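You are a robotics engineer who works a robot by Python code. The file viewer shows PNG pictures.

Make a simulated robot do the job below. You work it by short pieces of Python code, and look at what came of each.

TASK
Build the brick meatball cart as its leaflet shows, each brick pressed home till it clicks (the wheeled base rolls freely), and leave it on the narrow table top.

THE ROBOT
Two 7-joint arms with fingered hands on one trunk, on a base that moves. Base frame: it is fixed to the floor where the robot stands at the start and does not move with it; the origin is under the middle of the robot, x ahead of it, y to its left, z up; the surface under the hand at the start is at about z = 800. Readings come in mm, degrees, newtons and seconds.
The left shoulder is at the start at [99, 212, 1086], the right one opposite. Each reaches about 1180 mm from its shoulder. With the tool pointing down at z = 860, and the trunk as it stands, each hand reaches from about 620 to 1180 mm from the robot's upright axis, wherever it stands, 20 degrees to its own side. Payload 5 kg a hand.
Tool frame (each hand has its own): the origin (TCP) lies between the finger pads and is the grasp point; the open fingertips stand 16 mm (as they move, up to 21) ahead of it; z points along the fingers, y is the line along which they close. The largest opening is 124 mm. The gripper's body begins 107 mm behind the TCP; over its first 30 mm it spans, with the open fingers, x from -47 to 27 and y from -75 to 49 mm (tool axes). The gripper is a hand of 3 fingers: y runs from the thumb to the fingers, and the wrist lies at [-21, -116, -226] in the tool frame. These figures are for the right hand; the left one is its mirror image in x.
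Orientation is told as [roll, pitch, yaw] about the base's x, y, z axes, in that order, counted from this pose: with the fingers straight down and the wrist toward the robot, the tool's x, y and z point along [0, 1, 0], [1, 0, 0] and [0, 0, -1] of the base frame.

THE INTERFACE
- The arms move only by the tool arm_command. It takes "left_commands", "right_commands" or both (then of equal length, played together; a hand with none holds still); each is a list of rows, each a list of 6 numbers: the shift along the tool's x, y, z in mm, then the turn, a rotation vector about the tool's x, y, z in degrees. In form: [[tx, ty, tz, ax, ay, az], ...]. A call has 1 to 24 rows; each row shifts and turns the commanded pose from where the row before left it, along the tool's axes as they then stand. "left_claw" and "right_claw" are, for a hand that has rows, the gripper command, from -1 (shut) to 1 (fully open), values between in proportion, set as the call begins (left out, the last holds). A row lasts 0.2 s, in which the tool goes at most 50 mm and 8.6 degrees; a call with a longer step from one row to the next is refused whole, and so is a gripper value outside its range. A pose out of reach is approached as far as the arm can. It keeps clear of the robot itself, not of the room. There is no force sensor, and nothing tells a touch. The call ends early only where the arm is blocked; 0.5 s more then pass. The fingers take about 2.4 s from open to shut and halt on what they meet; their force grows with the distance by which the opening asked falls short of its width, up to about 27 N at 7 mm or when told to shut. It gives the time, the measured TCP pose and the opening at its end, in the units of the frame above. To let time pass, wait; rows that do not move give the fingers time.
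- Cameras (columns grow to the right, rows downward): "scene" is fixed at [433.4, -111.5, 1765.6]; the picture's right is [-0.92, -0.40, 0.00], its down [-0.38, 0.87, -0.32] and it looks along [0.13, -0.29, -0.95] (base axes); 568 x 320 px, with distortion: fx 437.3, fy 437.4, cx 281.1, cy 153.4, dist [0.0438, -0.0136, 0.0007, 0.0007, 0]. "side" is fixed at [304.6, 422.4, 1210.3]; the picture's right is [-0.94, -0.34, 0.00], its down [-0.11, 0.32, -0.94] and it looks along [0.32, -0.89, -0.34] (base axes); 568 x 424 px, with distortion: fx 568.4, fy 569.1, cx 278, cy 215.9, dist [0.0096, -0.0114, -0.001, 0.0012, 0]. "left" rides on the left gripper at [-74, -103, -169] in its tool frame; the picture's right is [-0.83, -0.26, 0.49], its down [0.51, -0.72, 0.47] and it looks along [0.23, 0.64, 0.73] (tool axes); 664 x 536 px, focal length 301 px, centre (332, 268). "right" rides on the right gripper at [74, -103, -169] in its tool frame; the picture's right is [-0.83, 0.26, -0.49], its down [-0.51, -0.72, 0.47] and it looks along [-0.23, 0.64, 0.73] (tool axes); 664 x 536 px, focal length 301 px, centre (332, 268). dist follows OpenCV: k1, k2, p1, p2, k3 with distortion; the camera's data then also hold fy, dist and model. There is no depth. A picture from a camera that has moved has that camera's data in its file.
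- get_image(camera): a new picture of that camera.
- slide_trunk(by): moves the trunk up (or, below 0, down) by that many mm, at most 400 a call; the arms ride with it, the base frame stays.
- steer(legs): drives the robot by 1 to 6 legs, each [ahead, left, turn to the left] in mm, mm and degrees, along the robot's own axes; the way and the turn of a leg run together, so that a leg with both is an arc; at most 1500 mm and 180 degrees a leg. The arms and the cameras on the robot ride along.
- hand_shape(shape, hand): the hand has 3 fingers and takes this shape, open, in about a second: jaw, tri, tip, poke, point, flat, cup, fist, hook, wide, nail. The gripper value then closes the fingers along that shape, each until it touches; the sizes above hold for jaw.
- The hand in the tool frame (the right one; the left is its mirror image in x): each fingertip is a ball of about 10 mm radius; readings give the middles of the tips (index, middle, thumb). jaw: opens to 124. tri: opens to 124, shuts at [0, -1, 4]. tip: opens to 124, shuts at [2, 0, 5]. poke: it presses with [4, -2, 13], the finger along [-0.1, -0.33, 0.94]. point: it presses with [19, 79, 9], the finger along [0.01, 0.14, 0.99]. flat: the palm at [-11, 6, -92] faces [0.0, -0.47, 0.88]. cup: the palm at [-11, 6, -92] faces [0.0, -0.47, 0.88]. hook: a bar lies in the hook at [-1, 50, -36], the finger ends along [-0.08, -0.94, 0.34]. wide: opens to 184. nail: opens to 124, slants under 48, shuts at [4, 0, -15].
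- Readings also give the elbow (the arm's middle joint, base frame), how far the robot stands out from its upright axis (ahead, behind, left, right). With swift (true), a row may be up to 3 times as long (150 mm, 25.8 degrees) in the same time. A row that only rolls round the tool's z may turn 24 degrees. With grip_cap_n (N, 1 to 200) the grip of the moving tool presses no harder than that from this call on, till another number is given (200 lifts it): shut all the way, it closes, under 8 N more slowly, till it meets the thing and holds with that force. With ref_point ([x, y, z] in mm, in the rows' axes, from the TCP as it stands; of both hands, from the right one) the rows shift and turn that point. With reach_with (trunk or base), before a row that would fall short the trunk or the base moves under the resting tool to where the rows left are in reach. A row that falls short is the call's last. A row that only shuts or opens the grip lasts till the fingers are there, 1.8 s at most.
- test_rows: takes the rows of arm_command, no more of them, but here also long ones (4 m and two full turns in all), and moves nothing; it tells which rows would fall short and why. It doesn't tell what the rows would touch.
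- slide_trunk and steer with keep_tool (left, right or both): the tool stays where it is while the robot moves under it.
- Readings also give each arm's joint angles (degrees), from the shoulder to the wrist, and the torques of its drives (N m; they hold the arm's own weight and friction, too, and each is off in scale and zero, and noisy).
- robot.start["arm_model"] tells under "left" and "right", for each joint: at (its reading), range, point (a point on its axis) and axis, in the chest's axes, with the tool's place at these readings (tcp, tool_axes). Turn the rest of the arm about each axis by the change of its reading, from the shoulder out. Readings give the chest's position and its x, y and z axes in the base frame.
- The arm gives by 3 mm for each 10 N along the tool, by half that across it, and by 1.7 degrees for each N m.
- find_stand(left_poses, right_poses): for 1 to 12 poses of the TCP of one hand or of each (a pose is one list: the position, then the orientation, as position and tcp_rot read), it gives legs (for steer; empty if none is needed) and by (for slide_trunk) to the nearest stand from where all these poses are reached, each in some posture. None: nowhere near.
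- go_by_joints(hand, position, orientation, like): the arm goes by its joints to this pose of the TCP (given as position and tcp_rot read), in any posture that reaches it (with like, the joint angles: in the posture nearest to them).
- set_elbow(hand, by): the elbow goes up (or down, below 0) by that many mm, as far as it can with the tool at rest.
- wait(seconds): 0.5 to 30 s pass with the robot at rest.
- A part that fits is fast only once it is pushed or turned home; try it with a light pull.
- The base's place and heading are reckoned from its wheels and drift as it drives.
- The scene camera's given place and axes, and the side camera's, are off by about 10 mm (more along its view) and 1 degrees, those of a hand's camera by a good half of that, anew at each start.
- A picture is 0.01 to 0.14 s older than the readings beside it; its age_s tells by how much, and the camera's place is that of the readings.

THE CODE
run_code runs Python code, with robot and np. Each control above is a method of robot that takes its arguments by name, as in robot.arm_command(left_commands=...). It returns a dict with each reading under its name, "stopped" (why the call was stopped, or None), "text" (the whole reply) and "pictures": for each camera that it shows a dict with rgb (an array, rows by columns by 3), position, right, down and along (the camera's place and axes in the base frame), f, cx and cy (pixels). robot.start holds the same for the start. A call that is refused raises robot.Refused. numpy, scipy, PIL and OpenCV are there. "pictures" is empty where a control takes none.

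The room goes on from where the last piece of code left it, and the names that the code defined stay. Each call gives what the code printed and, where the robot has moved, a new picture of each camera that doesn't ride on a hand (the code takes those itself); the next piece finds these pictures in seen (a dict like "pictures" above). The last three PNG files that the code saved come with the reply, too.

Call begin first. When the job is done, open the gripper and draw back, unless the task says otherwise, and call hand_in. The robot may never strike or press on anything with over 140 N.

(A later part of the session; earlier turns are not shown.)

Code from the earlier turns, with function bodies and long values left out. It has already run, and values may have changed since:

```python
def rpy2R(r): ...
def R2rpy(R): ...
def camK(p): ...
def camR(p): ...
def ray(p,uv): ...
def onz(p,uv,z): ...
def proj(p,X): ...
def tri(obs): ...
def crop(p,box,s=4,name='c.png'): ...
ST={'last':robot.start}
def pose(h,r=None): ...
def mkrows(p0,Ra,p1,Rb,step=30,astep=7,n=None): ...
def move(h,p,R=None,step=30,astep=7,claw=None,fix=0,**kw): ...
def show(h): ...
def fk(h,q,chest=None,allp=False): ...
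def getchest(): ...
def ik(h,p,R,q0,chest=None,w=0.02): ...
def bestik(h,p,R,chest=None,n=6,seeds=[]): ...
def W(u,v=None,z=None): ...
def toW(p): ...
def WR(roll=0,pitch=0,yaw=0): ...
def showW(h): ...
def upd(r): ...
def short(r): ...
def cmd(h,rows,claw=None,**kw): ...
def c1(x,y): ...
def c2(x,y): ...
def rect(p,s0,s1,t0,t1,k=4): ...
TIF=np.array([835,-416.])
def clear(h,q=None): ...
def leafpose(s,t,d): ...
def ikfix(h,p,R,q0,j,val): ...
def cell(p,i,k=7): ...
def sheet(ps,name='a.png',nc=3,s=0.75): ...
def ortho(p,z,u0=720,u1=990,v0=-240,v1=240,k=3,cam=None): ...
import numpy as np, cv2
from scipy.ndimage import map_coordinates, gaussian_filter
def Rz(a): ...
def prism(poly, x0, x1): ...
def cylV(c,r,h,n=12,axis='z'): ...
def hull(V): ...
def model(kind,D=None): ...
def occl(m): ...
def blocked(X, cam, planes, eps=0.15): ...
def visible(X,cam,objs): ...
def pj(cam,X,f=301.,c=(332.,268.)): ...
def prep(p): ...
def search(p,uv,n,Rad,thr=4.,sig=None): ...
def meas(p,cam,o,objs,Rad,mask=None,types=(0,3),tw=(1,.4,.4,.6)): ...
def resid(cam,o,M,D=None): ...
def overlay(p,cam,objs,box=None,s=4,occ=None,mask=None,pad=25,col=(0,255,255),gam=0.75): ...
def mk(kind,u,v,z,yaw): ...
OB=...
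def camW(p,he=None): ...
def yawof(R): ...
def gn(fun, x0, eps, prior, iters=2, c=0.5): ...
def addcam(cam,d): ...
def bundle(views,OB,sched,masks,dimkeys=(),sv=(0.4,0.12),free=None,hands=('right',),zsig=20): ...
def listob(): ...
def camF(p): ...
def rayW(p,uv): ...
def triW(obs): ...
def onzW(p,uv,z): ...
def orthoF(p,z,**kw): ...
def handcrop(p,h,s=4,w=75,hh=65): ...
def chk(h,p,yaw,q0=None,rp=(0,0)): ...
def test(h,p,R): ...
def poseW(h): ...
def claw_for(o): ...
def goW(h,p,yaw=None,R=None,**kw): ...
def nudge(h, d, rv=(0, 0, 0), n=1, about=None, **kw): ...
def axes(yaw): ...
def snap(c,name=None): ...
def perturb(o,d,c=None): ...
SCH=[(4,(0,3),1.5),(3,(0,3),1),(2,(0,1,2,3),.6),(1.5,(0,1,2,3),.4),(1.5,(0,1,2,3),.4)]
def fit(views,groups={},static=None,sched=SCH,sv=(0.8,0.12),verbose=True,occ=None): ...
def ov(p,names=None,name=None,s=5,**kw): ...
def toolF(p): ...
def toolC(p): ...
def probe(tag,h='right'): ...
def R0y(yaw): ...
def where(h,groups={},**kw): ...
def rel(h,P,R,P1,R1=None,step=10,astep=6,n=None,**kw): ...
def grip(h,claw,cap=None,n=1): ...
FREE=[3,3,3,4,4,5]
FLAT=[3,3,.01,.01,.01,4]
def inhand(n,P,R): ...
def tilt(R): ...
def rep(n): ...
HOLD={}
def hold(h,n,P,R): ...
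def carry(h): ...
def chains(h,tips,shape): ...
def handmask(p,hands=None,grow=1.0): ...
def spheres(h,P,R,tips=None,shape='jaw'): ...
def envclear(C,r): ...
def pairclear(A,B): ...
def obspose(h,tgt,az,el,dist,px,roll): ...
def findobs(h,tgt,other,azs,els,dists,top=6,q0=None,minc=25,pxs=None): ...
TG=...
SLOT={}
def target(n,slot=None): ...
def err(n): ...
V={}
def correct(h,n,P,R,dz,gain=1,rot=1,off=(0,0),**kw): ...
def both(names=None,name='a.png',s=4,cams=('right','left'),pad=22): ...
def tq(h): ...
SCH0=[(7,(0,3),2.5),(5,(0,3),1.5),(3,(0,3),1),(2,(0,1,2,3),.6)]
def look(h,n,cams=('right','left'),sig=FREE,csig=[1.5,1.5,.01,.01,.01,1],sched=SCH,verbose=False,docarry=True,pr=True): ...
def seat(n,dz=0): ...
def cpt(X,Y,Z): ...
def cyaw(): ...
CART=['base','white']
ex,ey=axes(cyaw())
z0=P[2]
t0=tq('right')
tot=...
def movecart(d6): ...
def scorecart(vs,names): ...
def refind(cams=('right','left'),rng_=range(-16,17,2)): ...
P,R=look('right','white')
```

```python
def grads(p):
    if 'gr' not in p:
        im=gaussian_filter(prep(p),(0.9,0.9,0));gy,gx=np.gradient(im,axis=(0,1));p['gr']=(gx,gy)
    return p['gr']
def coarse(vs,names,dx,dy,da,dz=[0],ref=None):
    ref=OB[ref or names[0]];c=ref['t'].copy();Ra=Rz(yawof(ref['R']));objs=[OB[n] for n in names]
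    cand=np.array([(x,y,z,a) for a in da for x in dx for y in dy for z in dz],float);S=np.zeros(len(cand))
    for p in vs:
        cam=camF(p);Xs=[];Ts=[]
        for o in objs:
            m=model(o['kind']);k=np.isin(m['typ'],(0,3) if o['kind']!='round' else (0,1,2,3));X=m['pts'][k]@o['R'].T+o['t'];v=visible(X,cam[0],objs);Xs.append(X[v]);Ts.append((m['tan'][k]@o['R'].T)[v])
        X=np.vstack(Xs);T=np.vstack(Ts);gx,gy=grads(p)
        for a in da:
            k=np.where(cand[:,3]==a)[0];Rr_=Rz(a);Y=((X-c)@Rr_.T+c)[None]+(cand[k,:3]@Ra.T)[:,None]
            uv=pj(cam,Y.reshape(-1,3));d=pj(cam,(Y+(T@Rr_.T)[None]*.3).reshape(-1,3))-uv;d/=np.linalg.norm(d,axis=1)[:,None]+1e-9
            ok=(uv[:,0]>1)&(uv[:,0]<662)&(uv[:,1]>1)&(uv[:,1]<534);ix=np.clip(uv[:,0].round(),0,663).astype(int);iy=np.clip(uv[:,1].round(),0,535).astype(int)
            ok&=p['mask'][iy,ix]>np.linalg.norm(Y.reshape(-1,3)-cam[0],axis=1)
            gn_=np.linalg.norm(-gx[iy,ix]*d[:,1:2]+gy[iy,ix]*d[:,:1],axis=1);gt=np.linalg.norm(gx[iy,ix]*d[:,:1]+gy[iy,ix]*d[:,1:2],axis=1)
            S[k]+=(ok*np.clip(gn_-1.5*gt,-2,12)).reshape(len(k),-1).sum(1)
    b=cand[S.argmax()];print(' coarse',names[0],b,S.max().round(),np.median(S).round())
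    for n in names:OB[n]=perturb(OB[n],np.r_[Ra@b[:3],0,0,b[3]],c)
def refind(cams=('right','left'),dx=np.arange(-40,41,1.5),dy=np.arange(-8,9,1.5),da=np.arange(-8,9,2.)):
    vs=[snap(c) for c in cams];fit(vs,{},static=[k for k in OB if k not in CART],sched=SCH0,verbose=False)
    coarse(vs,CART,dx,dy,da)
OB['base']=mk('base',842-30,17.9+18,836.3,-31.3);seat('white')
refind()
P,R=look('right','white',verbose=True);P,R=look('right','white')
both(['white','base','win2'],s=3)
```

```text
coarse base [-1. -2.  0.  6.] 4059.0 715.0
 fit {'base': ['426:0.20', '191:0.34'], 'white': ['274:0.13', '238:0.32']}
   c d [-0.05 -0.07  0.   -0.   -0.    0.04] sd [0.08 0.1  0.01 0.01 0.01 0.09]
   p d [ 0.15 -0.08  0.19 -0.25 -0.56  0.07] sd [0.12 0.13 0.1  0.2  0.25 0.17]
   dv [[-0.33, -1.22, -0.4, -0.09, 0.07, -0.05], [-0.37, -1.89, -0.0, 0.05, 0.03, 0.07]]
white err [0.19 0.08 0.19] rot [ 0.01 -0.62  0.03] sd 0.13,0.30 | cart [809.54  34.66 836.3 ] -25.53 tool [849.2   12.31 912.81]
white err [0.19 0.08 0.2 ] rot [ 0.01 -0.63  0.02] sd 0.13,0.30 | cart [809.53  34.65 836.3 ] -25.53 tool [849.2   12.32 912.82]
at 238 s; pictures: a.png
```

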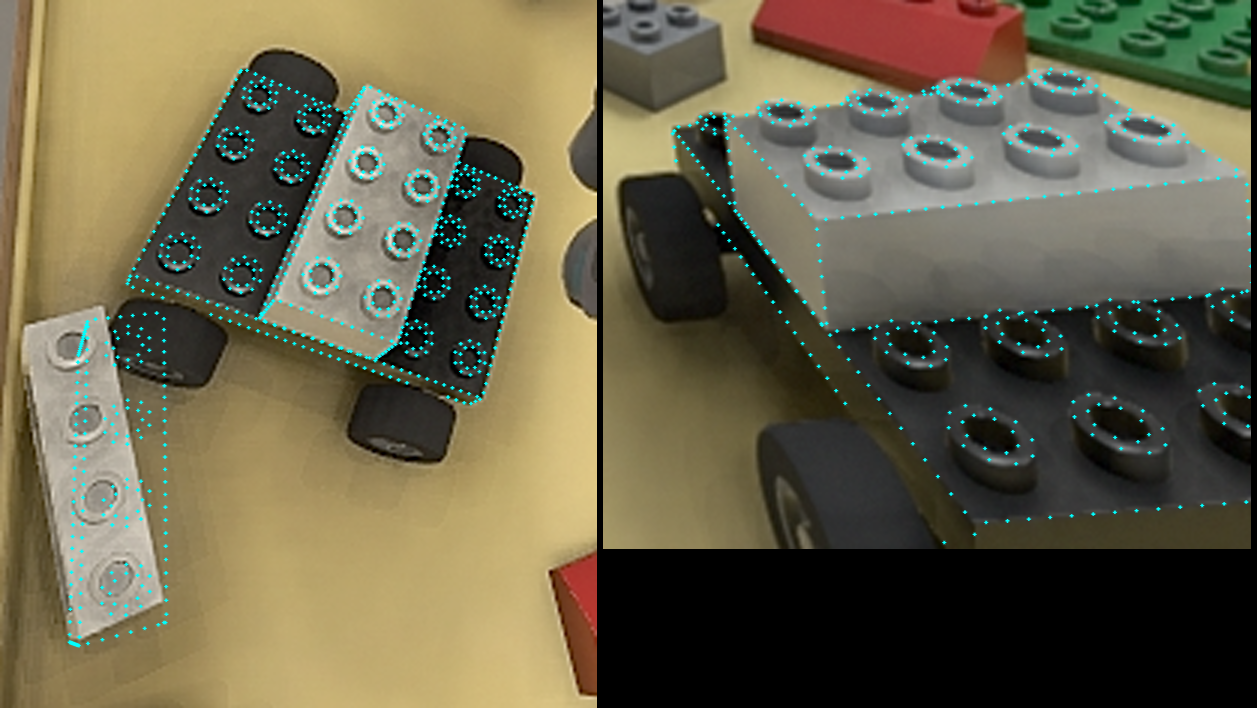

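```python
def locate(n,cams=('right',),dx=np.arange(-15,16,1.5),dy=np.arange(-15,16,1.5),da=np.arange(-20,21,2.5),sig=FLAT,name=None):
    vs=[snap(c) for c in cams];st=[k for k in OB if k!=n];fit(vs,{},static=st,sched=SCH0,verbose=False)
    coarse(vs,[n],dx,dy,da if OB[n]['kind']!='round' else [0]);fit(vs,{n:([n],sig)});rep(n)
    for c,p in zip(cams,vs):V[c]=p
    if name:both([n],name,cams=cams)
locate('win2')
seat('white')
P,R=toolF(V['right']);yw=cyaw();ex,ey=axes(yw);gp=cpt(0,0,19.5)+ex*3.5
rel('right',P,R,gp+[0,0,45],R0y(yw),step=20,claw=claw_for(84));grip('right',claw_for(84))
P,R=look('right',None);rel('right',P,R,gp+[0,0,15],R0y(yw));P,R=look('right',None);rel('right',P,R,gp,step=6);P,R=look('right',None);print(gp)
both(['white','base'],s=3)
```

```text
coarse win2 [ 1.5  6.   0.  10. ] 1203.0 140.0
 fit {'win2': ['189:0.22']}
   win2 d [-0.51  0.54  0.   -0.    0.    0.93] sd [0.08 0.11 0.01 0.01 0.01 0.16]
   dv [[-0.45, -1.18, -0.46, -0.09, 0.04, -0.06]]
  win2 [745.22 -14.75 804.46] yaw 101.49 tilt [-0.  0.]
 grip 81.7 [[9.4, 51.8, 5.9], [-15.2, 51.8, 4.5], [-0.2, -52.4, 4.1]]
cart [809.46  34.79 836.3 ] -25.59 tool [806.12  36.31 901.16]
cart [809.48  34.82 836.3 ] -25.57 tool [806.08  36.36 869.76]
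cart [809.48  34.81 836.3 ] -25.59 tool [806.51  35.76 855.54]
[806.38  36.16 855.8 ]
at 242 s; pictures: scene, side, a.png
```

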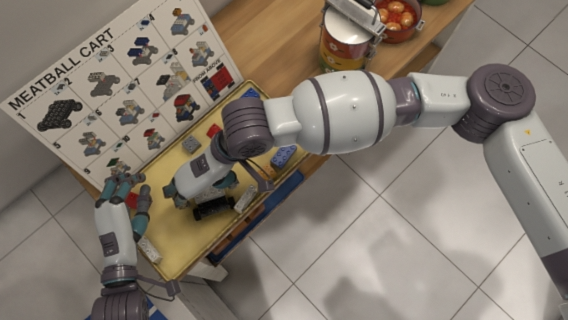

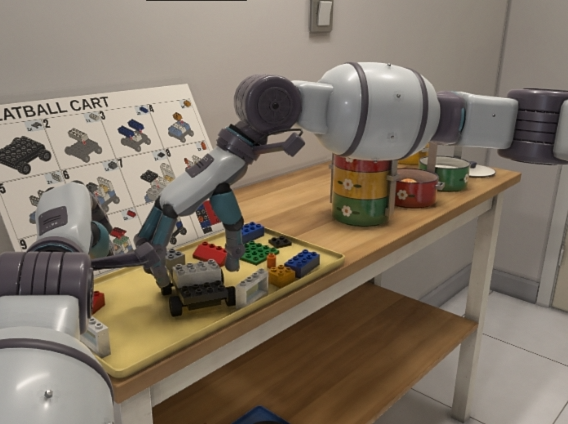

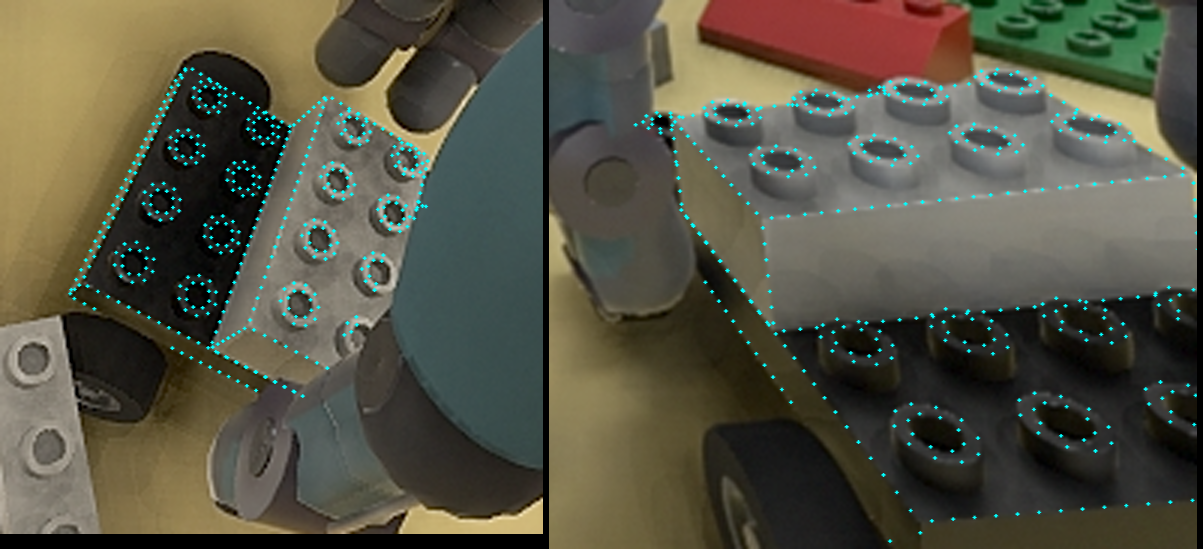

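```python
nudge('left',[-5,22,0],n=2)
grip('right',-1,6,2);grip('right',-1,200,2)
P,R=look('right',None);b0=dict(OB['base']);ib=inhand('base',P,R)
def carrycart(P,R):
    old=OB['base'];t=P+R@ib[0];Rn=R@ib[1]
    for n in CART:
        o=OB[n];OB[n]=dict(kind=o['kind'],t=t+Rn@old['R'].T@(o['t']-old['t']),R=Rn@old['R'].T@o['R'])
ax=b0['R'][:,0]
rel('right',P,R,P+ax*8+[0,0,2],step=3);nudge('right',[0,0,8],n=2)
Pn=np.array([842,36,836.3+10]);Rn=Rz(-32);Rt=Rn@ib[1].T
P1,R1=P+ax*8+[0,0,10],R
rel('right',P1,R1,Pn-Rt@ib[0],Rt,step=8)
p=snap('right');fit([p],{},static=[k for k in OB if k not in CART],sched=SCH0,verbose=False);carrycart(*toolF(p))
P,R=look('right',None,csig=FREE);rep('base')
both(['white','base'],s=3)
```

```text
grip 59.7 [[8.5, 38.7, 5.2], [-13.9, 39.3, 5.1], [-0.6, -40.6, 2.5]]
 grip 56.0 [[7.8, 38.4, 5.2], [-15.3, 38.1, 5.1], [0.2, -40.3, 3.8]]
cart [809.6   34.14 836.3 ] -25.79 tool [806.58  35.96 855.92]
cart [841.36  36.33 847.76] -31.97 tool [838.76  38.73 866.82]
  base [841.36  36.33 847.76] yaw -31.97 tilt [-0.14 -0.53]
at 248 s; pictures: scene, side, a.png
```

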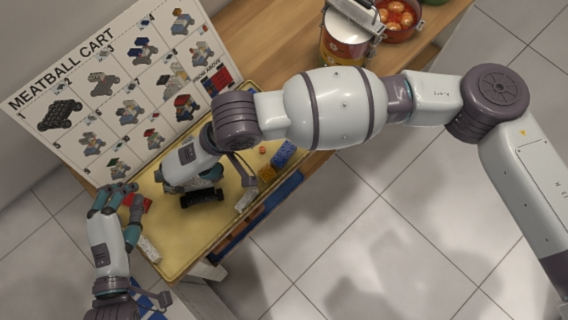

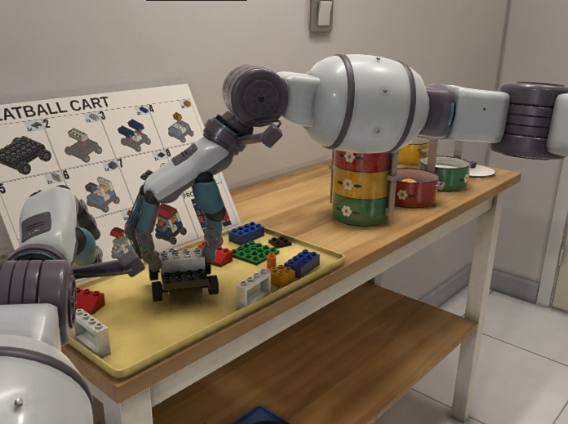

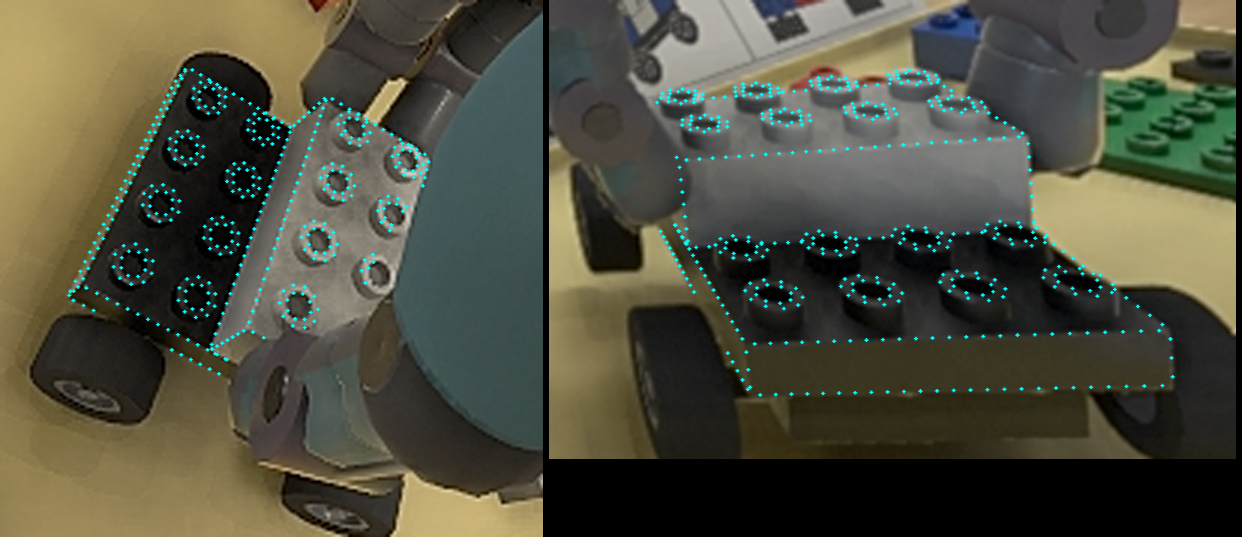

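```python
ZB=836.3
nudge('right',[0,0,ZB-0.7-OB['base']['t'][2]],n=4)
def flatcart():
    b=OB['base'];OB['base']=mk('base',b['t'][0],b['t'][1],ZB,yawof(b['R']))
    for n in CART[1:]:seat(n)
flatcart();P,R=look('right',None)
grip('right',claw_for(82));nudge('right',[0,0,50],n=4);P,R=look('right','white');flatcart()
both(['white','base'],s=3);listob()
```

```text
cart [842.18  36.   836.3 ] -32.06 tool [839.31  37.99 855.87]
 grip 81.8 [[8.7, 50.1, 3.8], [-16.4, 51.2, 5.4], [-0.6, -52.4, 4.5]]
white err [0.2  0.   0.37] rot [-0.29 -0.74  0.16] sd 0.14,0.30 | cart [841.99  35.99 836.3 ] -32.10 tool [838.64  38.14 905.23]
base [841.99  35.99 836.3 ] -32.1
white [841.99  35.99 836.3 ] 57.9
win1 [811.5  206.94 804.46] -1.7
win2 [745.22 -14.75 804.46] 101.49
yellow [757.72 -90.97 804.46] -3.46
blue2 [ 763.33 -149.76  804.46] 99.86
blue1 [ 923.6  -180.53  804.46] 91.95
grey [931.99 -12.87 804.46] 2.29
red2 [899.06 -73.78 804.46] 5.88
red1 [916.71 164.32 804.46] 24.47
green [ 862.14 -136.95  804.46] 4.87
black [ 860.4  -203.02  804.46] -19.94
orange [ 806.34 -121.7   804.46] 0.02
at 252 s; pictures: scene, side, a.png
```

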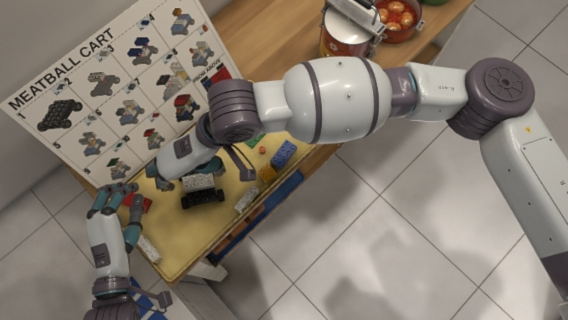

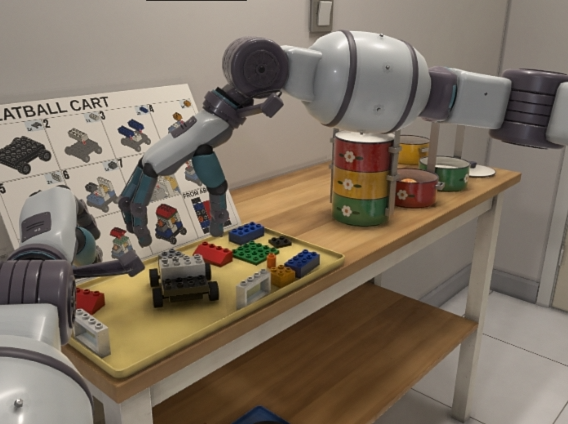

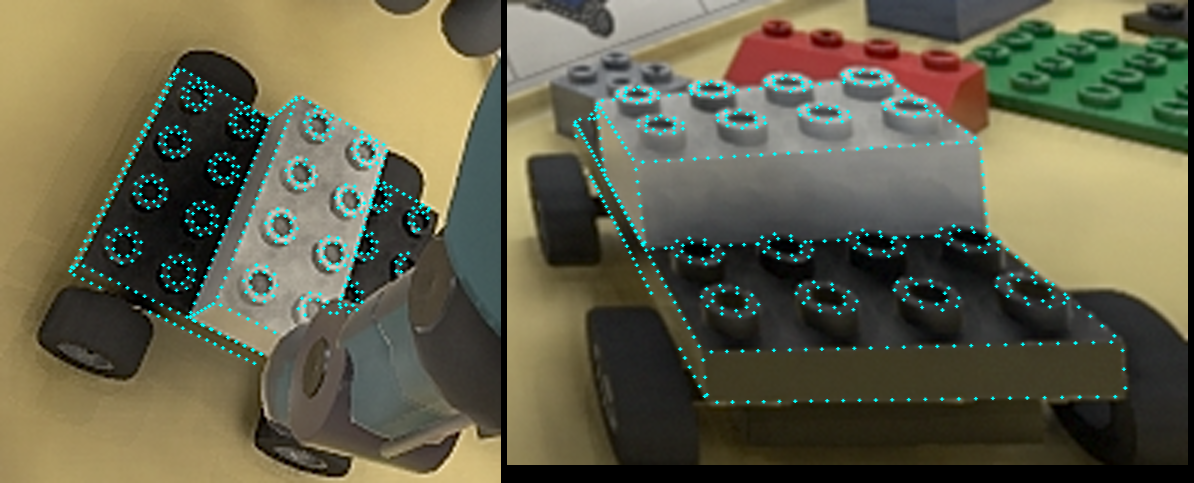

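```python
def dpoly(c,V):
    # distance from point to convex hull of box-like V (exact enough, by sampling)
    pl=hull(V);d=(pl[:,:3]@c+pl[:,3])
    if d.max()<=0:return d.max()
    x=c.copy();inc=np.zeros((len(pl),3))
    for it in range(25):
        for k,q in enumerate(pl):
            y=x+inc[k];s=max(0,q[:3]@y+q[3]);x=y-s*q[:3];inc[k]=y-x
    return np.linalg.norm(c-x)
def fingerclear(h,P,R,tips=None,shape=None,lim=12):
    tips=tips or ST['last'][h+'_fingertips'];shape=shape or ST['last'][h+'_shape'];out=[]
    for nm,c in zip(('thumb','index','middle'),chains(h,tips,shape)):
        for j,(a,r_) in enumerate([c[0],((c[0][0]+c[1][0])/2,(c[0][1]+c[1][1])/2),c[1],c[2]]):
            X=P+R@a;best=[]
            for n,o in OB.items():
                if np.linalg.norm(o['t']-X)>100:continue
                Xl=(X-o['t'])@o['R'];ds=[dpoly(Xl,Vv) for Vv in model(o['kind'])['occV'] if np.linalg.norm(Vv-Xl,axis=1).min()<(60 if len(Vv)<=10 else 30)]
                if ds and min(ds)-r_<lim:best.append((n,round(min(ds)-r_,1)))
            dr=np.hypot(max(0,min(abs(X[0]-729.5),abs(X[0]-962.5),abs(X[1]-220.5),abs(X[1]+226.5))-1.5),max(0,X[2]-815.5))-r_
            if dr<lim:best.append(('rim',round(dr,1)))
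            if j==0:best.append(('floor',round(X[2]-804.5-r_,1)))
            if best:out.append(f"{nm}{j}:"+','.join(f'{n} {d}' for n,d in best))
    print('  clear:',' | '.join(out))
def clear(h,q=None):
    q=ST['last'][h+'_joint angles'] if q is None else q
    p,R,P=fk(h,q,allp=True);P=toW(P);s=np.linspace(0,1,21);pts=P[3]+(P[5]-P[3])*s[:,None]
    rad=np.interp(s,[0,.15,.3,.45,.6,.75,.85,1],[70,55,55,78,82,72,55,62])
    d1=np.hypot(np.maximum(np.linalg.norm(pts[:,:2]-TIF,axis=1)-63,0),np.maximum(pts[:,2]-1005,0))
    d2=np.linalg.norm(np.maximum(abs(pts-[838,-416,915])-[85,12,115],0),axis=1);d3=np.linalg.norm(np.maximum(abs(pts-[838,-416,1040])-[55,12,32],0),axis=1)
    return np.round([(np.minimum(np.minimum(d1,d2),d3)-rad).min(),(pts[:,2]-rad-850)[(pts[:,0]>650)&(pts[:,1]<300)].min(initial=999)])
TIF=np.array([838,-416.])
o=OB['blue1'];yw=yawof(o['R'])-90;ex,ey=axes(yw);gp=o['t']+[0,0,21]-ey*1.0
r=goW('right',[850,-20,930],20,claw=claw_for(42));showW('right');print(clear('right'))
r=goW('right',[890,-120,900],yw);showW('right');print(clear('right'))
r=goW('right',gp+[0,0,40],yw);showW('right');print(clear('right'),ST['last']['right_fingertips'])
locate('blue1',dx=[0],dy=[0],da=[0],name='a.png')
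fingerclear('right',gp,R0y(yw))
```

```text
right t 253.6 W [852.18 -21.66 930.9 ] [ 0.1 -0.2 19.6] open 42.9 q [128, 34, -83, 96, 66, -70, 45] elb [ 514. -451. 1098.]
[126. 201.]
right t 254.9 W [ 891.53 -118.37  897.4 ] [0.1 0.3 2.6] open 43.2 q [126, 39, -85, 93, 61, -72, 55] elb [ 494. -482. 1090.]
[ 87. 177.]
right t 256.1 W [ 919.93 -179.22  866.9 ] [-0.1  0.3  1.7] open 43.2 q [123, 42, -85, 88, 61, -68, 50] elb [ 478. -501. 1072.]
[ 43. 152.] [[8.2, 29.7, 5.3], [-15.3, 30.2, 4.8], [-0.5, -32.3, 3.1]]
 coarse blue1 [0. 0. 0. 0.] 1088.0 1088.0
 fit {'blue1': ['212:0.12']}
   blue1 d [-0.13  0.2   0.   -0.   -0.   -0.46] sd [0.12 0.11 0.01 0.01 0.01 0.27]
   dv [[-0.61, -1.37, -0.38, -0.01, -0.02, -0.11]]
  blue1 [ 923.47 -180.33  804.46] yaw 91.49 tilt [-0. -0.]
  clear: thumb0:blue1 6.4,green 8.4,black 7.9,floor 6.9 | thumb1:black 11.7 | index0:blue1 3.0,rim 0.1,floor 5.7 | index1:blue1 8.1,rim 4.8 | middle0:blue1 3.6,rim -0.7,floor 6.2 | middle1:blue1 8.9,rim 5.0
at 256 s; pictures: scene, side, a.png
```

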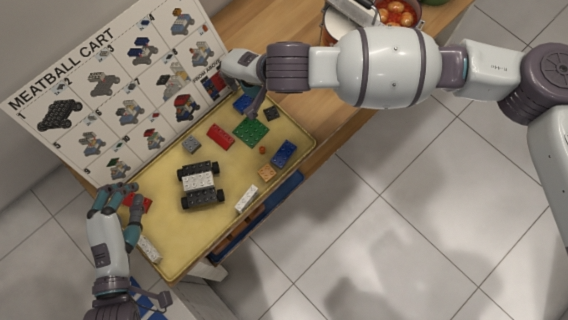

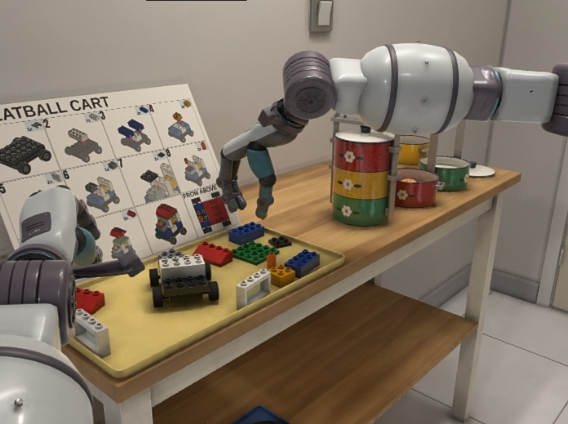

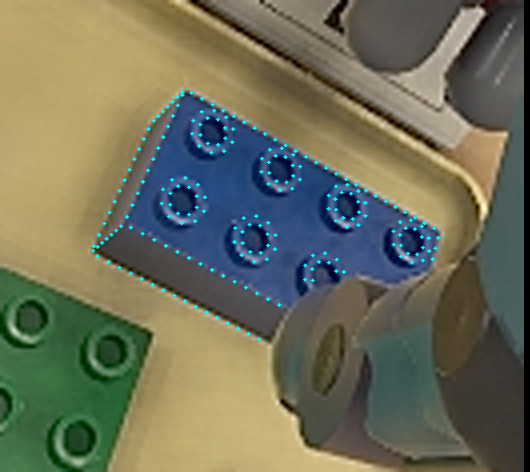

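```python
def descend(h,gp,R1,stages=(14,5,0),groups={}):
    for i,dz in enumerate(stages):
        P,R,p=where(h);r=rel(h,P,R,gp+[0,0,dz],R1 if i==0 else None,step=8)
        if short(r):break
    P,R,p=where(h);V[h]=p;print(' at',P,R2rpy(R),'want',gp,clear(h) if h=='right' else '');return P,R
o=OB['blue1'];yw=yawof(o['R'])-90;ex,ey=axes(yw);gp=o['t']+[0,0,21]-ey*2.0+ex*2
P,R=descend('right',gp,R0y(yw))
fingerclear('right',P,R)
grip('right',-1,6,2);grip('right',-1,15,2)
P,R,p=where('right',{'p':(['blue1'],[3,3,.5,1,1,4])});rep('blue1');hold('right','blue1',P,R);V['right']=p
both(['blue1'],cams=('right',),s=5)
```

```text
at [ 921.67 -174.37  825.32] [-0.1   0.27  1.66] want [ 921.42 -178.39  825.46] [ 34. 120.]
  clear: thumb0:blue1 7.2,green 3.5,black 11.9,floor 6.9 | thumb1:green 10.0 | index0:blue1 2.2,rim 0.8,floor 5.4 | index1:blue1 7.4,rim 4.8 | middle0:blue1 2.8,rim 0.0,floor 5.9 | middle1:blue1 8.1,rim 5.0
 grip 29.0 [[9.2, 22.8, 4.9], [-15.7, 21.8, 5.9], [-1.0, -26.2, 3.3]]
 grip 24.1 [[8.9, 21.3, 5.0], [-14.6, 20.7, 5.8], [0.7, -25.1, 3.5]]
 fit {'blue1': ['104:0.49']}
   p d [-2.71 -1.13 -0.05  0.37 -0.06 -1.43] sd [0.45 0.31 0.47 0.65 0.68 0.67]
   dv [[-0.56, -0.02, 0.4, -0.08, 0.09, 0.13]]
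  blue1 [ 920.77 -181.46  804.41] yaw 90.07 tilt [ 0.36 -0.06]
at 261 s; pictures: scene, side, a.png
```

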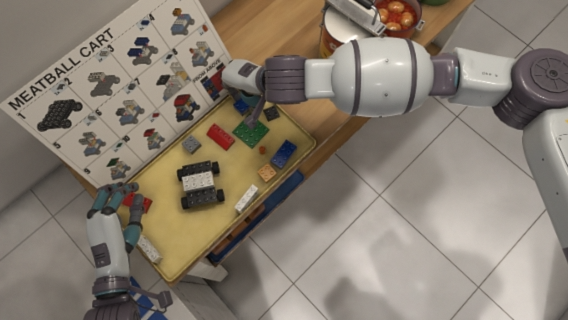

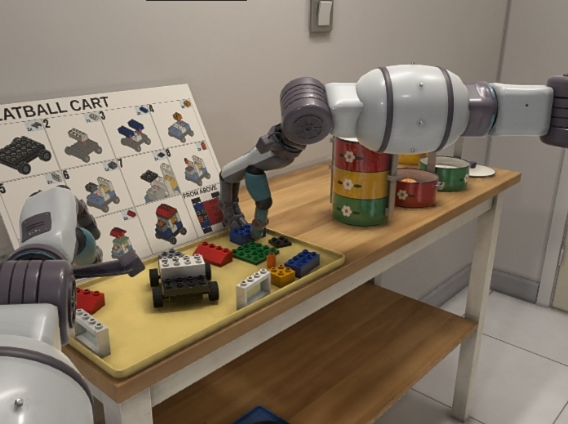

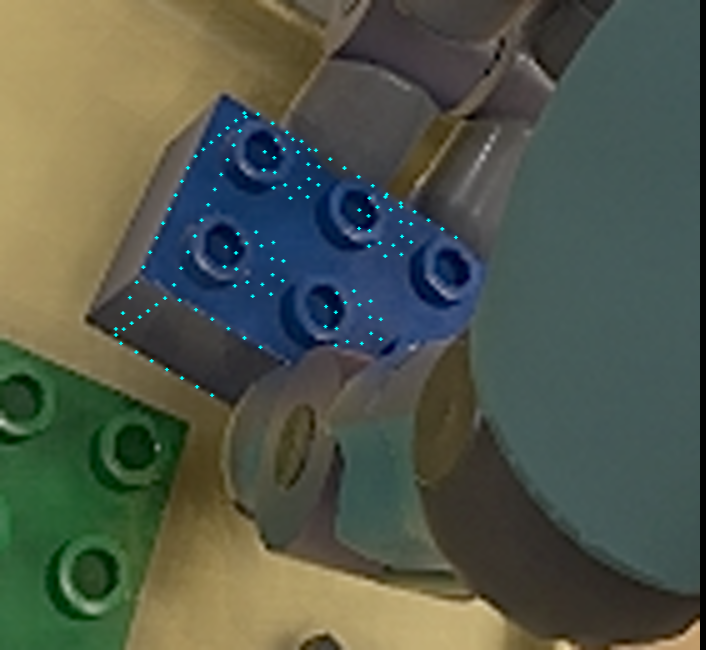

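```python
def where(h,groups={},**kw):
    p=snap(h);mv=[n for g in groups.values() for n in g[0]]+([HOLD[h][0]] if h in HOLD else [])
    fit([p],{},static=[k for k in OB if k not in mv],sched=SCH0+SCH[-2:],verbose=False)
    if groups:fit([p],groups,verbose=True,**kw)
    P,R=toolF(p);V[h]=p;return P,R,p
def refit_held(h,dx=np.arange(-8,8.1,1),dy=np.arange(-6,6.1,1),da=np.arange(-8,9,2.),sig=[2,2,.7,2,2,3]):
    n,t,Rr_=HOLD[h];carry(h);P,R,p=where(h);OB[n]=dict(kind=OB[n]['kind'],t=P+R@t,R=R@Rr_)
    coarse([p],[n],dx,dy,da);fit([p],{'p':([n],sig)});P,R=toolF(p);hold(h,n,P,R);rep(n);print('  inhand',HOLD[h][1]);return P,R
P,R=refit_held('right');print(P,poseW('right')[0],V['right']['dv'])
ov(V['right'],None,'a.png',s=3,box=(100,150,420,536))
nudge('right',[0,0,45],n=5);P,R=refit_held('right');print(P,clear('right'))
both(['blue1'],'b.png',cams=('right',),s=5)
```

```text
coarse blue1 [5. 0. 0. 0.] 791.0 139.0
 fit {'blue1': ['154:0.13']}
   p d [-0.1  -0.49  0.03 -0.37 -0.13 -0.61] sd [0.45 0.24 0.57 0.51 0.63 0.38]
   dv [[-0.88, -3.24, -0.28, 0.01, -0.03, -0.05]]
  blue1 [ 920.52 -180.22  803.87] yaw 89.27 tilt [ 0.08 -0.32]
  inhand [-2.43 -0.97 22.25]
[ 921.48 -177.73  826.11] [ 923.   -176.19  825.2 ] [-0.88 -3.24 -0.28  0.01 -0.03 -0.05]
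 coarse blue1 [0. 0. 0. 0.] 714.0 134.0
 fit {'blue1': ['147:0.12']}
   p d [ 0.13 -0.46 -0.01 -1.24 -0.56  0.14] sd [0.45 0.25 0.57 0.53 0.65 0.38]
   dv [[-1.16, -1.94, -0.09, -0.06, -0.03, -0.04]]
  blue1 [ 921.15 -180.6   849.27] yaw 89.4 tilt [-1.21 -0.85]
  inhand [-2.9  -0.86 22.25]
[ 921.99 -177.62  871.51] [ 46. 157.]
at 262 s; pictures: scene, side, a.png, b.png
```

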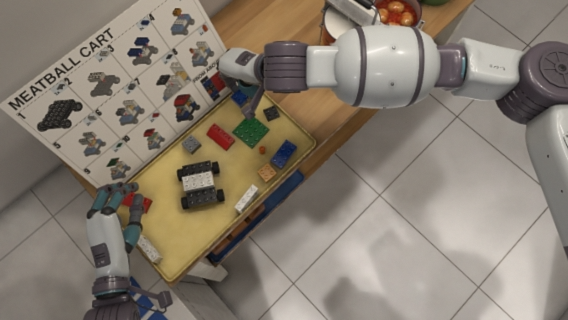

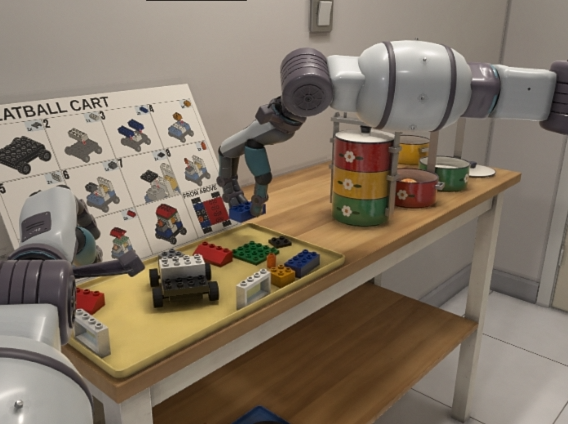

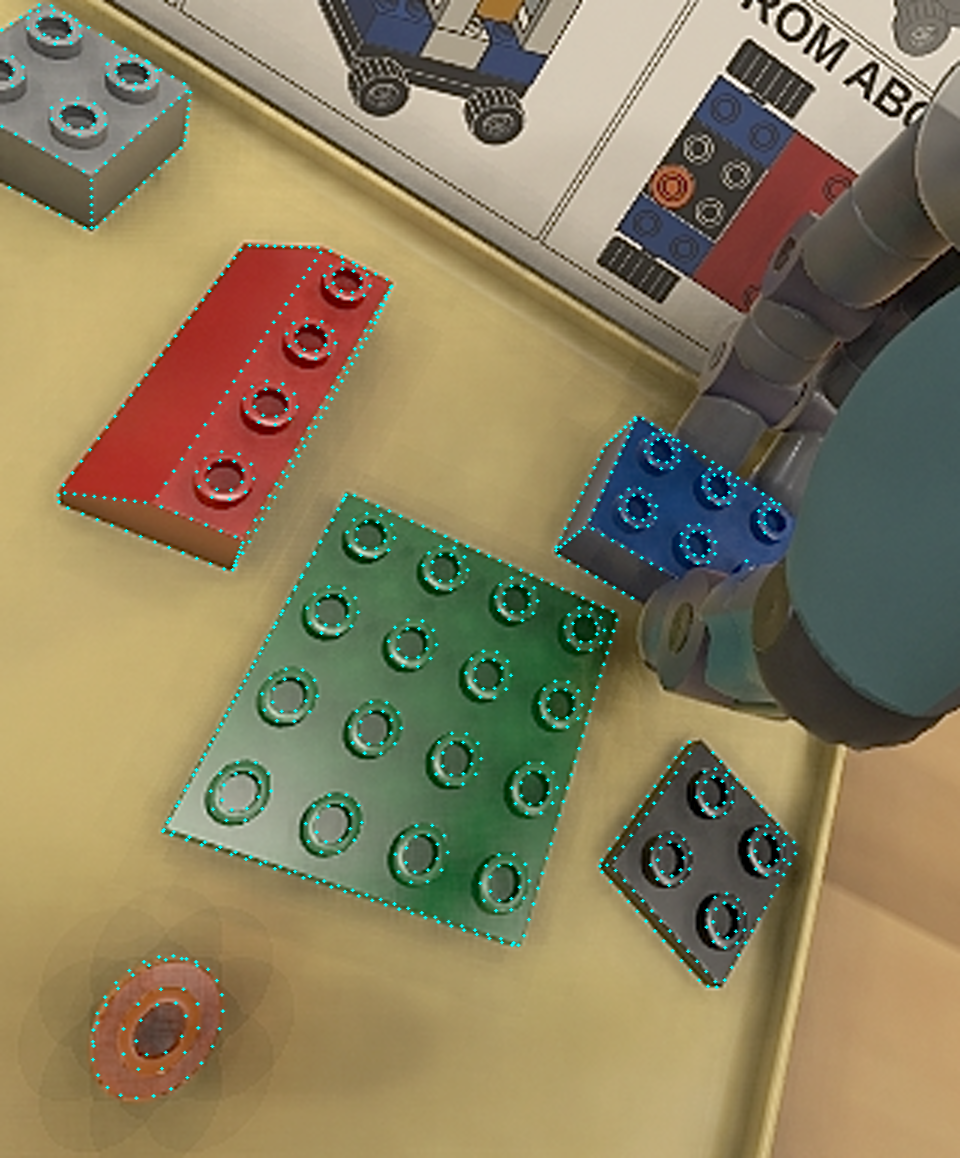

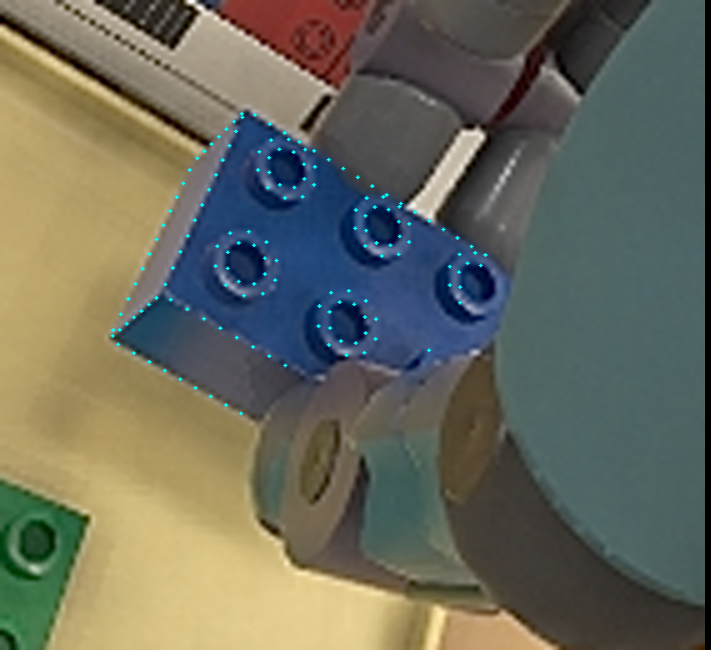

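```python
def left_obs(az=127,el=27,dist=250,px=(530,385),dz=10,roll=0):
    OP,OR=obspose('left',cpt(0,0,dz),az,el,dist,px,roll)
    if np.linalg.norm(poseW('left')[0]-OP)>120:goW('left',OP+[-50,110,70],R=OR,claw=-0.9)
    goW('left',OP,R=OR);showW('left')
def left_away():
    P,R=poseW('left');goW('left',P+[-50,110,70]);goW('left',[820,470,1020]);showW('left')
def setdown(h,n,uv,yaw,z=804.5,claw_open=44):
    _,t,Rr_=HOLD[h];Rt=Rz(yaw)@Rr_.T
    Rt=R0y(R2rpy(Rt)[2]);Pt=np.r_[uv,z]-Rt@t
    goW(h,Pt+[0,0,70],R=Rt);showW(h)
    P,R=refit_held(h,dx=[-1,0,1],dy=[-1,0,1],da=[0]);fingerclear(h,Pt,Rt)
    rel(h,P,R,Pt+[0,0,10],Rt,step=15);P,R=refit_held(h,dx=[0],dy=[0],da=[0])
    _,t,Rr_=HOLD[h];rel(h,P,R,P-[0,0,OB[n]['t'][2]-z+0.7],step=3);P,R=refit_held(h,dx=[0],dy=[0],da=[0])
    grip(h,claw_for(claw_open));HOLD.pop(h);o=OB[n];OB[n]=mk(o['kind'],o['t'][0],o['t'][1],804.46,yawof(o['R']))
    nudge(h,[0,0,60],n=5);locate(n,cams=(h,),dx=np.arange(-4,4.1,1),dy=np.arange(-4,4.1,1),da=np.arange(-6,7,2.))
left_away()
goW('right',[880,-90,915],5);goW('right',[830,60,915],40)
setdown('right','blue1',(798,147),156)
both(['blue1'],cams=('right',),s=4,pad=60)
```

```text
left t 265.8 W [ 822.37  470.66 1020.6 ] [-33.3 -44.2  -8.6] open 6.9 q [66, 69, -14, 92, 128, -34, -30] elb [211. 656. 948.]
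right t 270.4 W [797.11 150.88 895.9 ] [-0.1  0.4 68. ] open 24.1 q [122, 21, -80, 86, 87, -62, -3] elb [ 556. -345. 1062.]
 coarse blue1 [0. 0. 0. 0.] 715.0 558.0
 fit {'blue1': ['151:0.12']}
   p d [-0.31  0.13 -0.02 -0.5   0.75 -0.65] sd [0.38 0.39 0.57 0.59 0.57 0.4 ]
   dv [[-1.38, -0.03, -0.63, 0.04, 0.14, -0.08]]
  blue1 [798.01 148.89 872.95] yaw 155.18 tilt [-0.27 -0.49]
  inhand [-2.56 -0.86 22.27]
  clear: thumb0:floor 7.0 | index0:floor 6.4 | index2:win1 8.7 | index3:blue1 8.2 | middle0:floor 7.8 | middle3:blue1 8.9
 coarse blue1 [0. 0. 0. 0.] 724.0 724.0
 fit {'blue1': ['164:0.13']}
   p d [ 0.17 -0.03  0.02 -0.18  0.09  0.42] sd [0.39 0.4  0.56 0.61 0.57 0.39]
   dv [[0.01, -0.86, -0.97, -0.04, 0.06, -0.03]]
  blue1 [797.56 146.48 815.63] yaw 155.95 tilt [-0.04 -0.75]
  inhand [-2.73 -0.82 22.26]
 coarse blue1 [0. 0. 0. 0.] 691.0 691.0
 fit {'blue1': ['162:0.17']}
   p d [ 0.11 -0.06  0.02 -0.1  -0.22 -0.14] sd [0.4  0.39 0.56 0.61 0.63 0.43]
   dv [[-0.44, -0.21, -0.23, 0.03, 0.05, -0.01]]
  blue1 [798.06 145.25 803.43] yaw 155.83 tilt [-0.12 -0.91]
  inhand [-2.86 -0.84 22.23]
 grip 41.3 [[8.4, 32.3, 4.7], [-15.7, 32.2, 5.4], [-0.3, -33.0, 3.7]]
 coarse blue1 [1. 1. 0. 0.] 1097.0 510.0
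 fit {'blue1': ['196:0.20']}
   blue1 d [ 0.53  0.38 -0.   -0.   -0.    0.13] sd [0.15 0.14 0.01 0.01 0.01 0.3 ]
   dv [[-0.3, -0.27, -0.94, -0.06, 0.07, -0.01]]
  blue1 [797.27 145.13 804.46] yaw 155.96 tilt [-0. -0.]
at 276 s; pictures: scene, side, a.png
```

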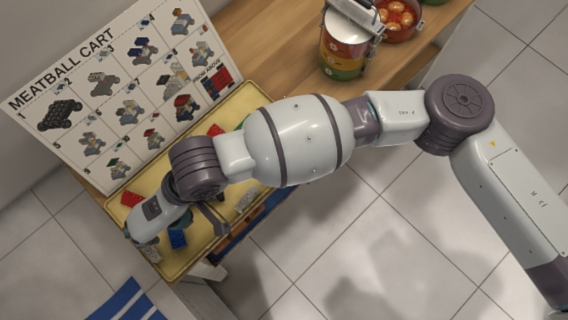

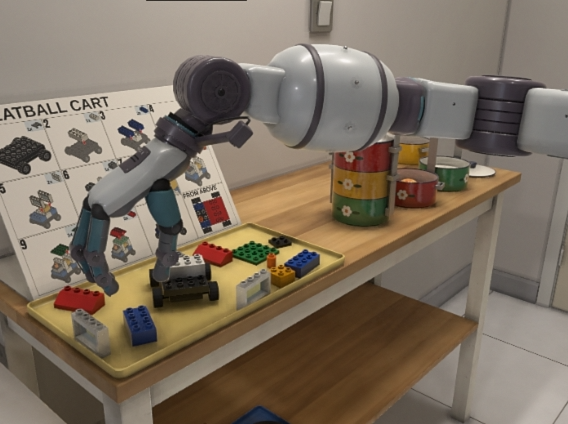

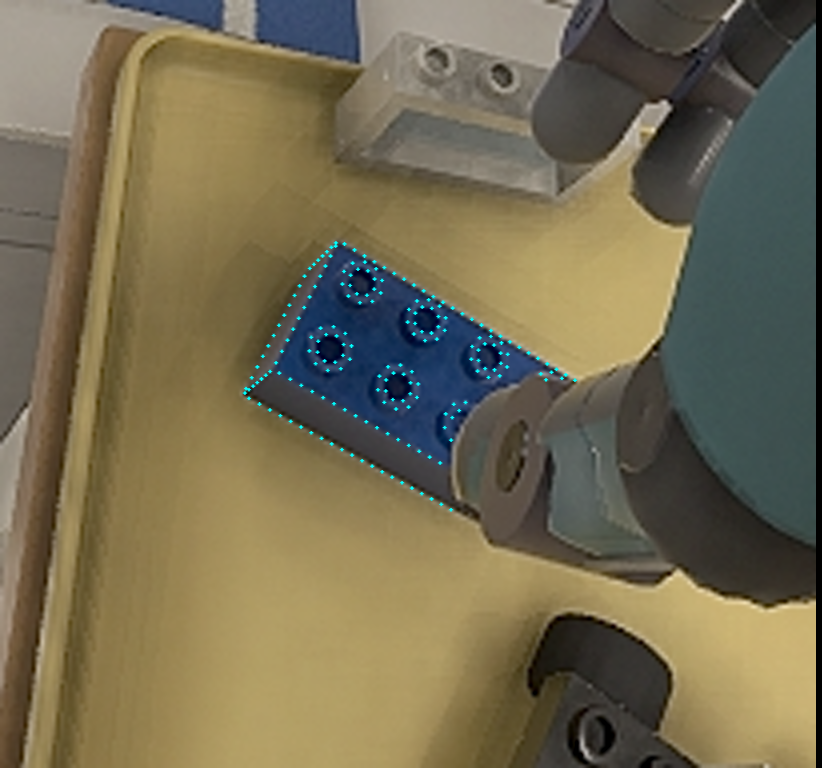

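```python
def pick(h,n,yaw,xoff,zt,opening,shape=None,yoff=0,hover=45,go=True):
    o=OB[n];ex,ey=axes(yaw)
    P,R=poseW(h)
    goW(h,np.r_[(o['t']+ex*xoff)[:2],max(o['t'][2]+zt+hover+15,min(P[2],930))],yaw)
    if shape and ST['last'][h+'_shape']!=shape:upd(robot.hand_shape(shape=shape,hand=h))
    grip(h,claw_for(opening),200,2)
    goW(h,o['t']+ex*xoff+[0,0,zt+hover-10],yaw);showW(h)
    locate(n,cams=(h,),dx=[-2,-1,0,1,2],dy=[-2,-1,0,1,2],da=[-2,0,2]);o=OB[n]
    gp=o['t']+ex*xoff+ey*yoff+[0,0,zt];fingerclear(h,gp,R0y(yaw));return gp
def closeon(h,n,cap=200,sig=[3,3,.5,1,1,4]):
    grip(h,-1,6,2);grip(h,-1,cap,2)
    P,R,p=where(h,{});hold(h,n,P,R);return refit_held(h,dx=np.arange(-4,4.1,1),dy=np.arange(-4,4.1,1),sig=sig)
yw=yawof(OB['blue1']['R'])-180
gp=pick('right','blue1',yw,0,18.5,80,'tip')
P,R=descend('right',gp,R0y(yw))
P,R=closeon('right','blue1')
nudge('right',[0,0,65],n=5);P,R=refit_held('right')
both(['blue1'],cams=('right',),s=5,pad=40)
```

```text
grip 81.3 [[-0.6, 49.8, 5.0], [-13.6, -4.1, -56.7], [0.2, -50.4, 4.2]]
right t 282.6 W [798.07 146.29 856.9 ] [  0.    0.1 -24. ] open 81.2 q [126, 10, -90, 90, 54, -99, 102] elb [ 572. -255. 1082.]
 coarse blue1 [0. 0. 0. 0.] 1038.0 748.0
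 fit {'blue1': ['244:0.17']}
   blue1 d [-0.13 -0.07 -0.    0.    0.    0.2 ] sd [0.12 0.11 0.01 0.01 0.01 0.24]
   dv [[-0.89, -0.91, -0.46, -0.0, 0.1, -0.03]]
  blue1 [797.14 145.06 804.46] yaw 156.16 tilt [0. 0.]
  clear: thumb0:blue1 8.1,rim 9.2,floor 3.9 | thumb1:rim 7.4 | index0:blue1 8.0,floor 3.5 | middle0:floor 65.2
 at [797.44 145.13 822.52] [ -0.14  -0.3  -23.99] want [797.14 145.06 822.96] [164. 126.]
 grip 58.3 [[-0.1, 37.7, 4.9], [-12.5, -5.4, -64.9], [-0.9, -40.7, 3.8]]
 grip 55.1 [[-0.1, 37.7, 4.9], [-13.0, -2.8, -70.0], [0.1, -39.1, 3.6]]
 coarse blue1 [0. 0. 0. 0.] 716.0 287.0
 fit {'blue1': ['202:0.17']}
   p d [ 0.06 -0.36 -0.12  0.   -0.04 -0.26] sd [0.3  0.35 0.44 0.45 0.44 0.23]
   dv [[-0.27, -1.56, 0.5, 0.01, 0.0, -0.02]]
  blue1 [797.13 144.69 804.54] yaw 155.92 tilt [-0.   -0.02]
  inhand [-0.51 -0.08 18.12]
 coarse blue1 [ 0. -1.  0.  2.] 859.0 257.0
 fit {'blue1': ['203:0.13']}
   p d [-0.32 -0.7  -0.18 -0.14 -0.1  -1.44] sd [0.38 0.4  0.56 0.44 0.5  0.25]
   dv [[0.36, -0.58, -0.45, -0.0, 0.02, 0.0]]
  blue1 [796.92 143.54 871.01] yaw 156.5 tilt [-0.2  -0.07]
  inhand [-0.28 -0.08 18.34]
at 289 s; pictures: scene, side, a.png
```

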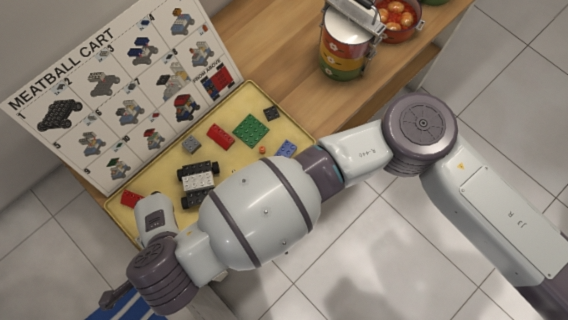

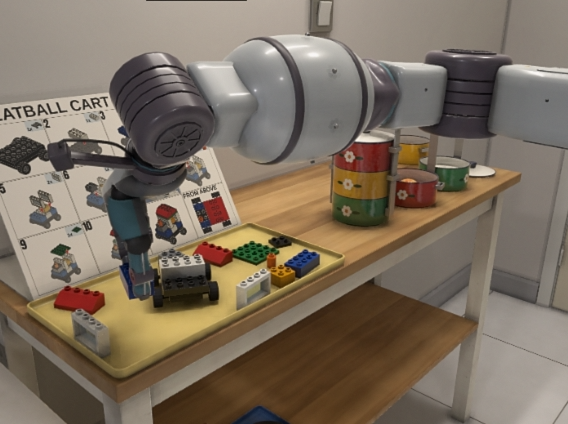

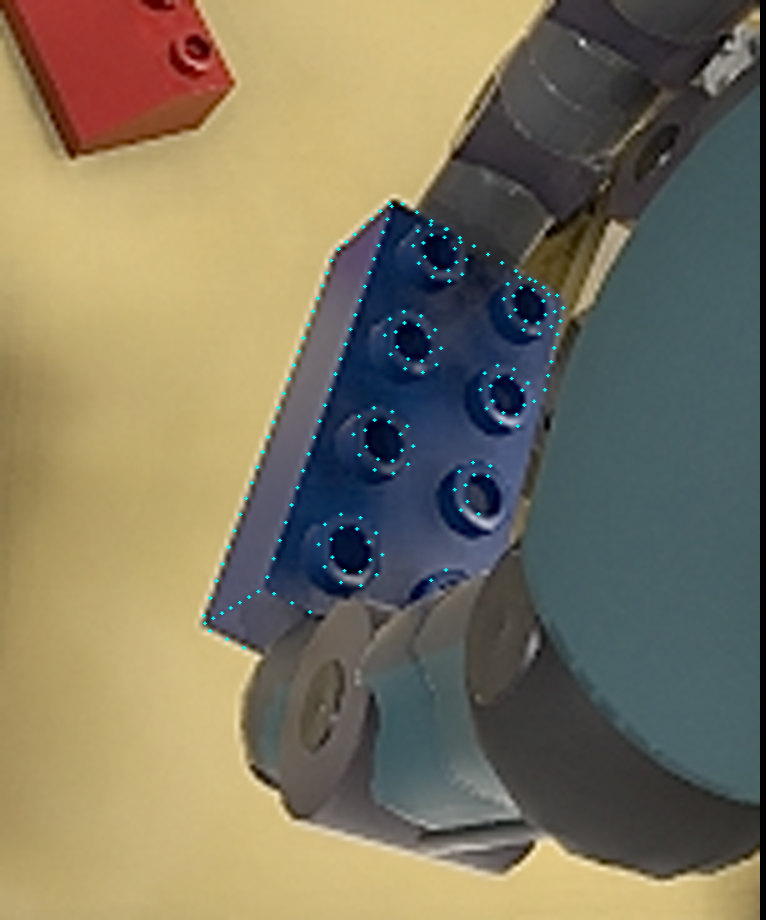

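```python
def over(h,n,slot,yaw,dz):
    SLOT[n]=slot;_,t,Rr_=HOLD[h];Rt=R0y(yaw);X,Y,Z,a=TG[slot]
    goW(h,cpt(X,Y,Z+dz)-Rt@t,R=Rt);carry(h);showW(h)
    if h=='right':print(clear(h))
def align(h,n,steps,off=(0,0),tol=0.4,tries=5,cams=('right','left'),rtol=0.6):
    P,R=look(h,n,cams)
    for dz in steps:
        e,a=err(n);correct(h,n,P,R,dz,rot=(0.9 if np.abs(a).max()>rtol else 0),off=off,gain=.95);P,R=look(h,n,cams)
    for k in range(tries):
        e,a=err(n)
        if np.abs(e[:2]-off).max()<tol and np.abs(a).max()<rtol*1.6:break
        correct(h,n,P,R,steps[-1]+(0.8 if k%2==0 else 0),rot=(0.8 if np.abs(a).max()>rtol*1.6 else 0),off=off,gain=.75);P,R=look(h,n,cams)
    return P,R
goW('right',[815,100,915],15)
over('right','blue1','blueR',cyaw(),45)
left_obs()
P,R=align('right','blue1',[32,27],off=(2,0),tol=0.7)
both(['blue1','white','base'])
```

```text
right t 292.8 W [866.46  21.01 900.2 ] [ 0.4 -0.3 58.2] open 54.7 q [122, 30, -79, 83, 89, -62, -6] elb [ 532. -414. 1060.]
[ 94. 161.]
left t 296.5 W [899.8  147.62 908.6 ] [-33.5 -44.4  -8.4] open 6.9 q [80, 48, -42, 100, 57, -18, 28] elb [348. 551. 857.]
blue1 err [-2.29 -1.36 44.74] rot [-0.15  1.04  0.28] sd 0.16,0.30 | cart [842.16  35.89 836.3 ] -31.92 tool [866.96  19.09 899.31] inhand [ 0.08 -0.26 18.27]
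blue1 err [ 1.94 -0.98 31.42] rot [-0.36  0.33  0.2 ] sd 0.15,0.29 | cart [842.15  35.86 836.3 ] -31.84 tool [870.59  17.37 886.05] inhand [ 0.09 -0.28 18.32]
blue1 err [ 1.86 -1.02 27.81] rot [-0.32  0.09  0.25] sd 0.15,0.30 | cart [842.14  35.86 836.3 ] -31.90 tool [870.42  17.37 882.39] inhand [ 0.04 -0.28 18.28]
blue1 err [ 0.64  0.75 27.08] rot [-0.2   0.39 -0.66] sd 0.15,0.30 | cart [842.11  35.96 836.3 ] -31.87 tool [870.74  19.3  881.79] inhand [ 0.6  -0.22 18.4 ]
blue1 err [ 2.08  0.47 27.14] rot [-0.17  0.47 -0.66] sd 0.15,0.29 | cart [842.11  35.83 836.3 ] -31.84 tool [871.86  18.17 881.8 ] inhand [ 0.63 -0.24 18.35]
at 299 s; pictures: scene, side, a.png
```

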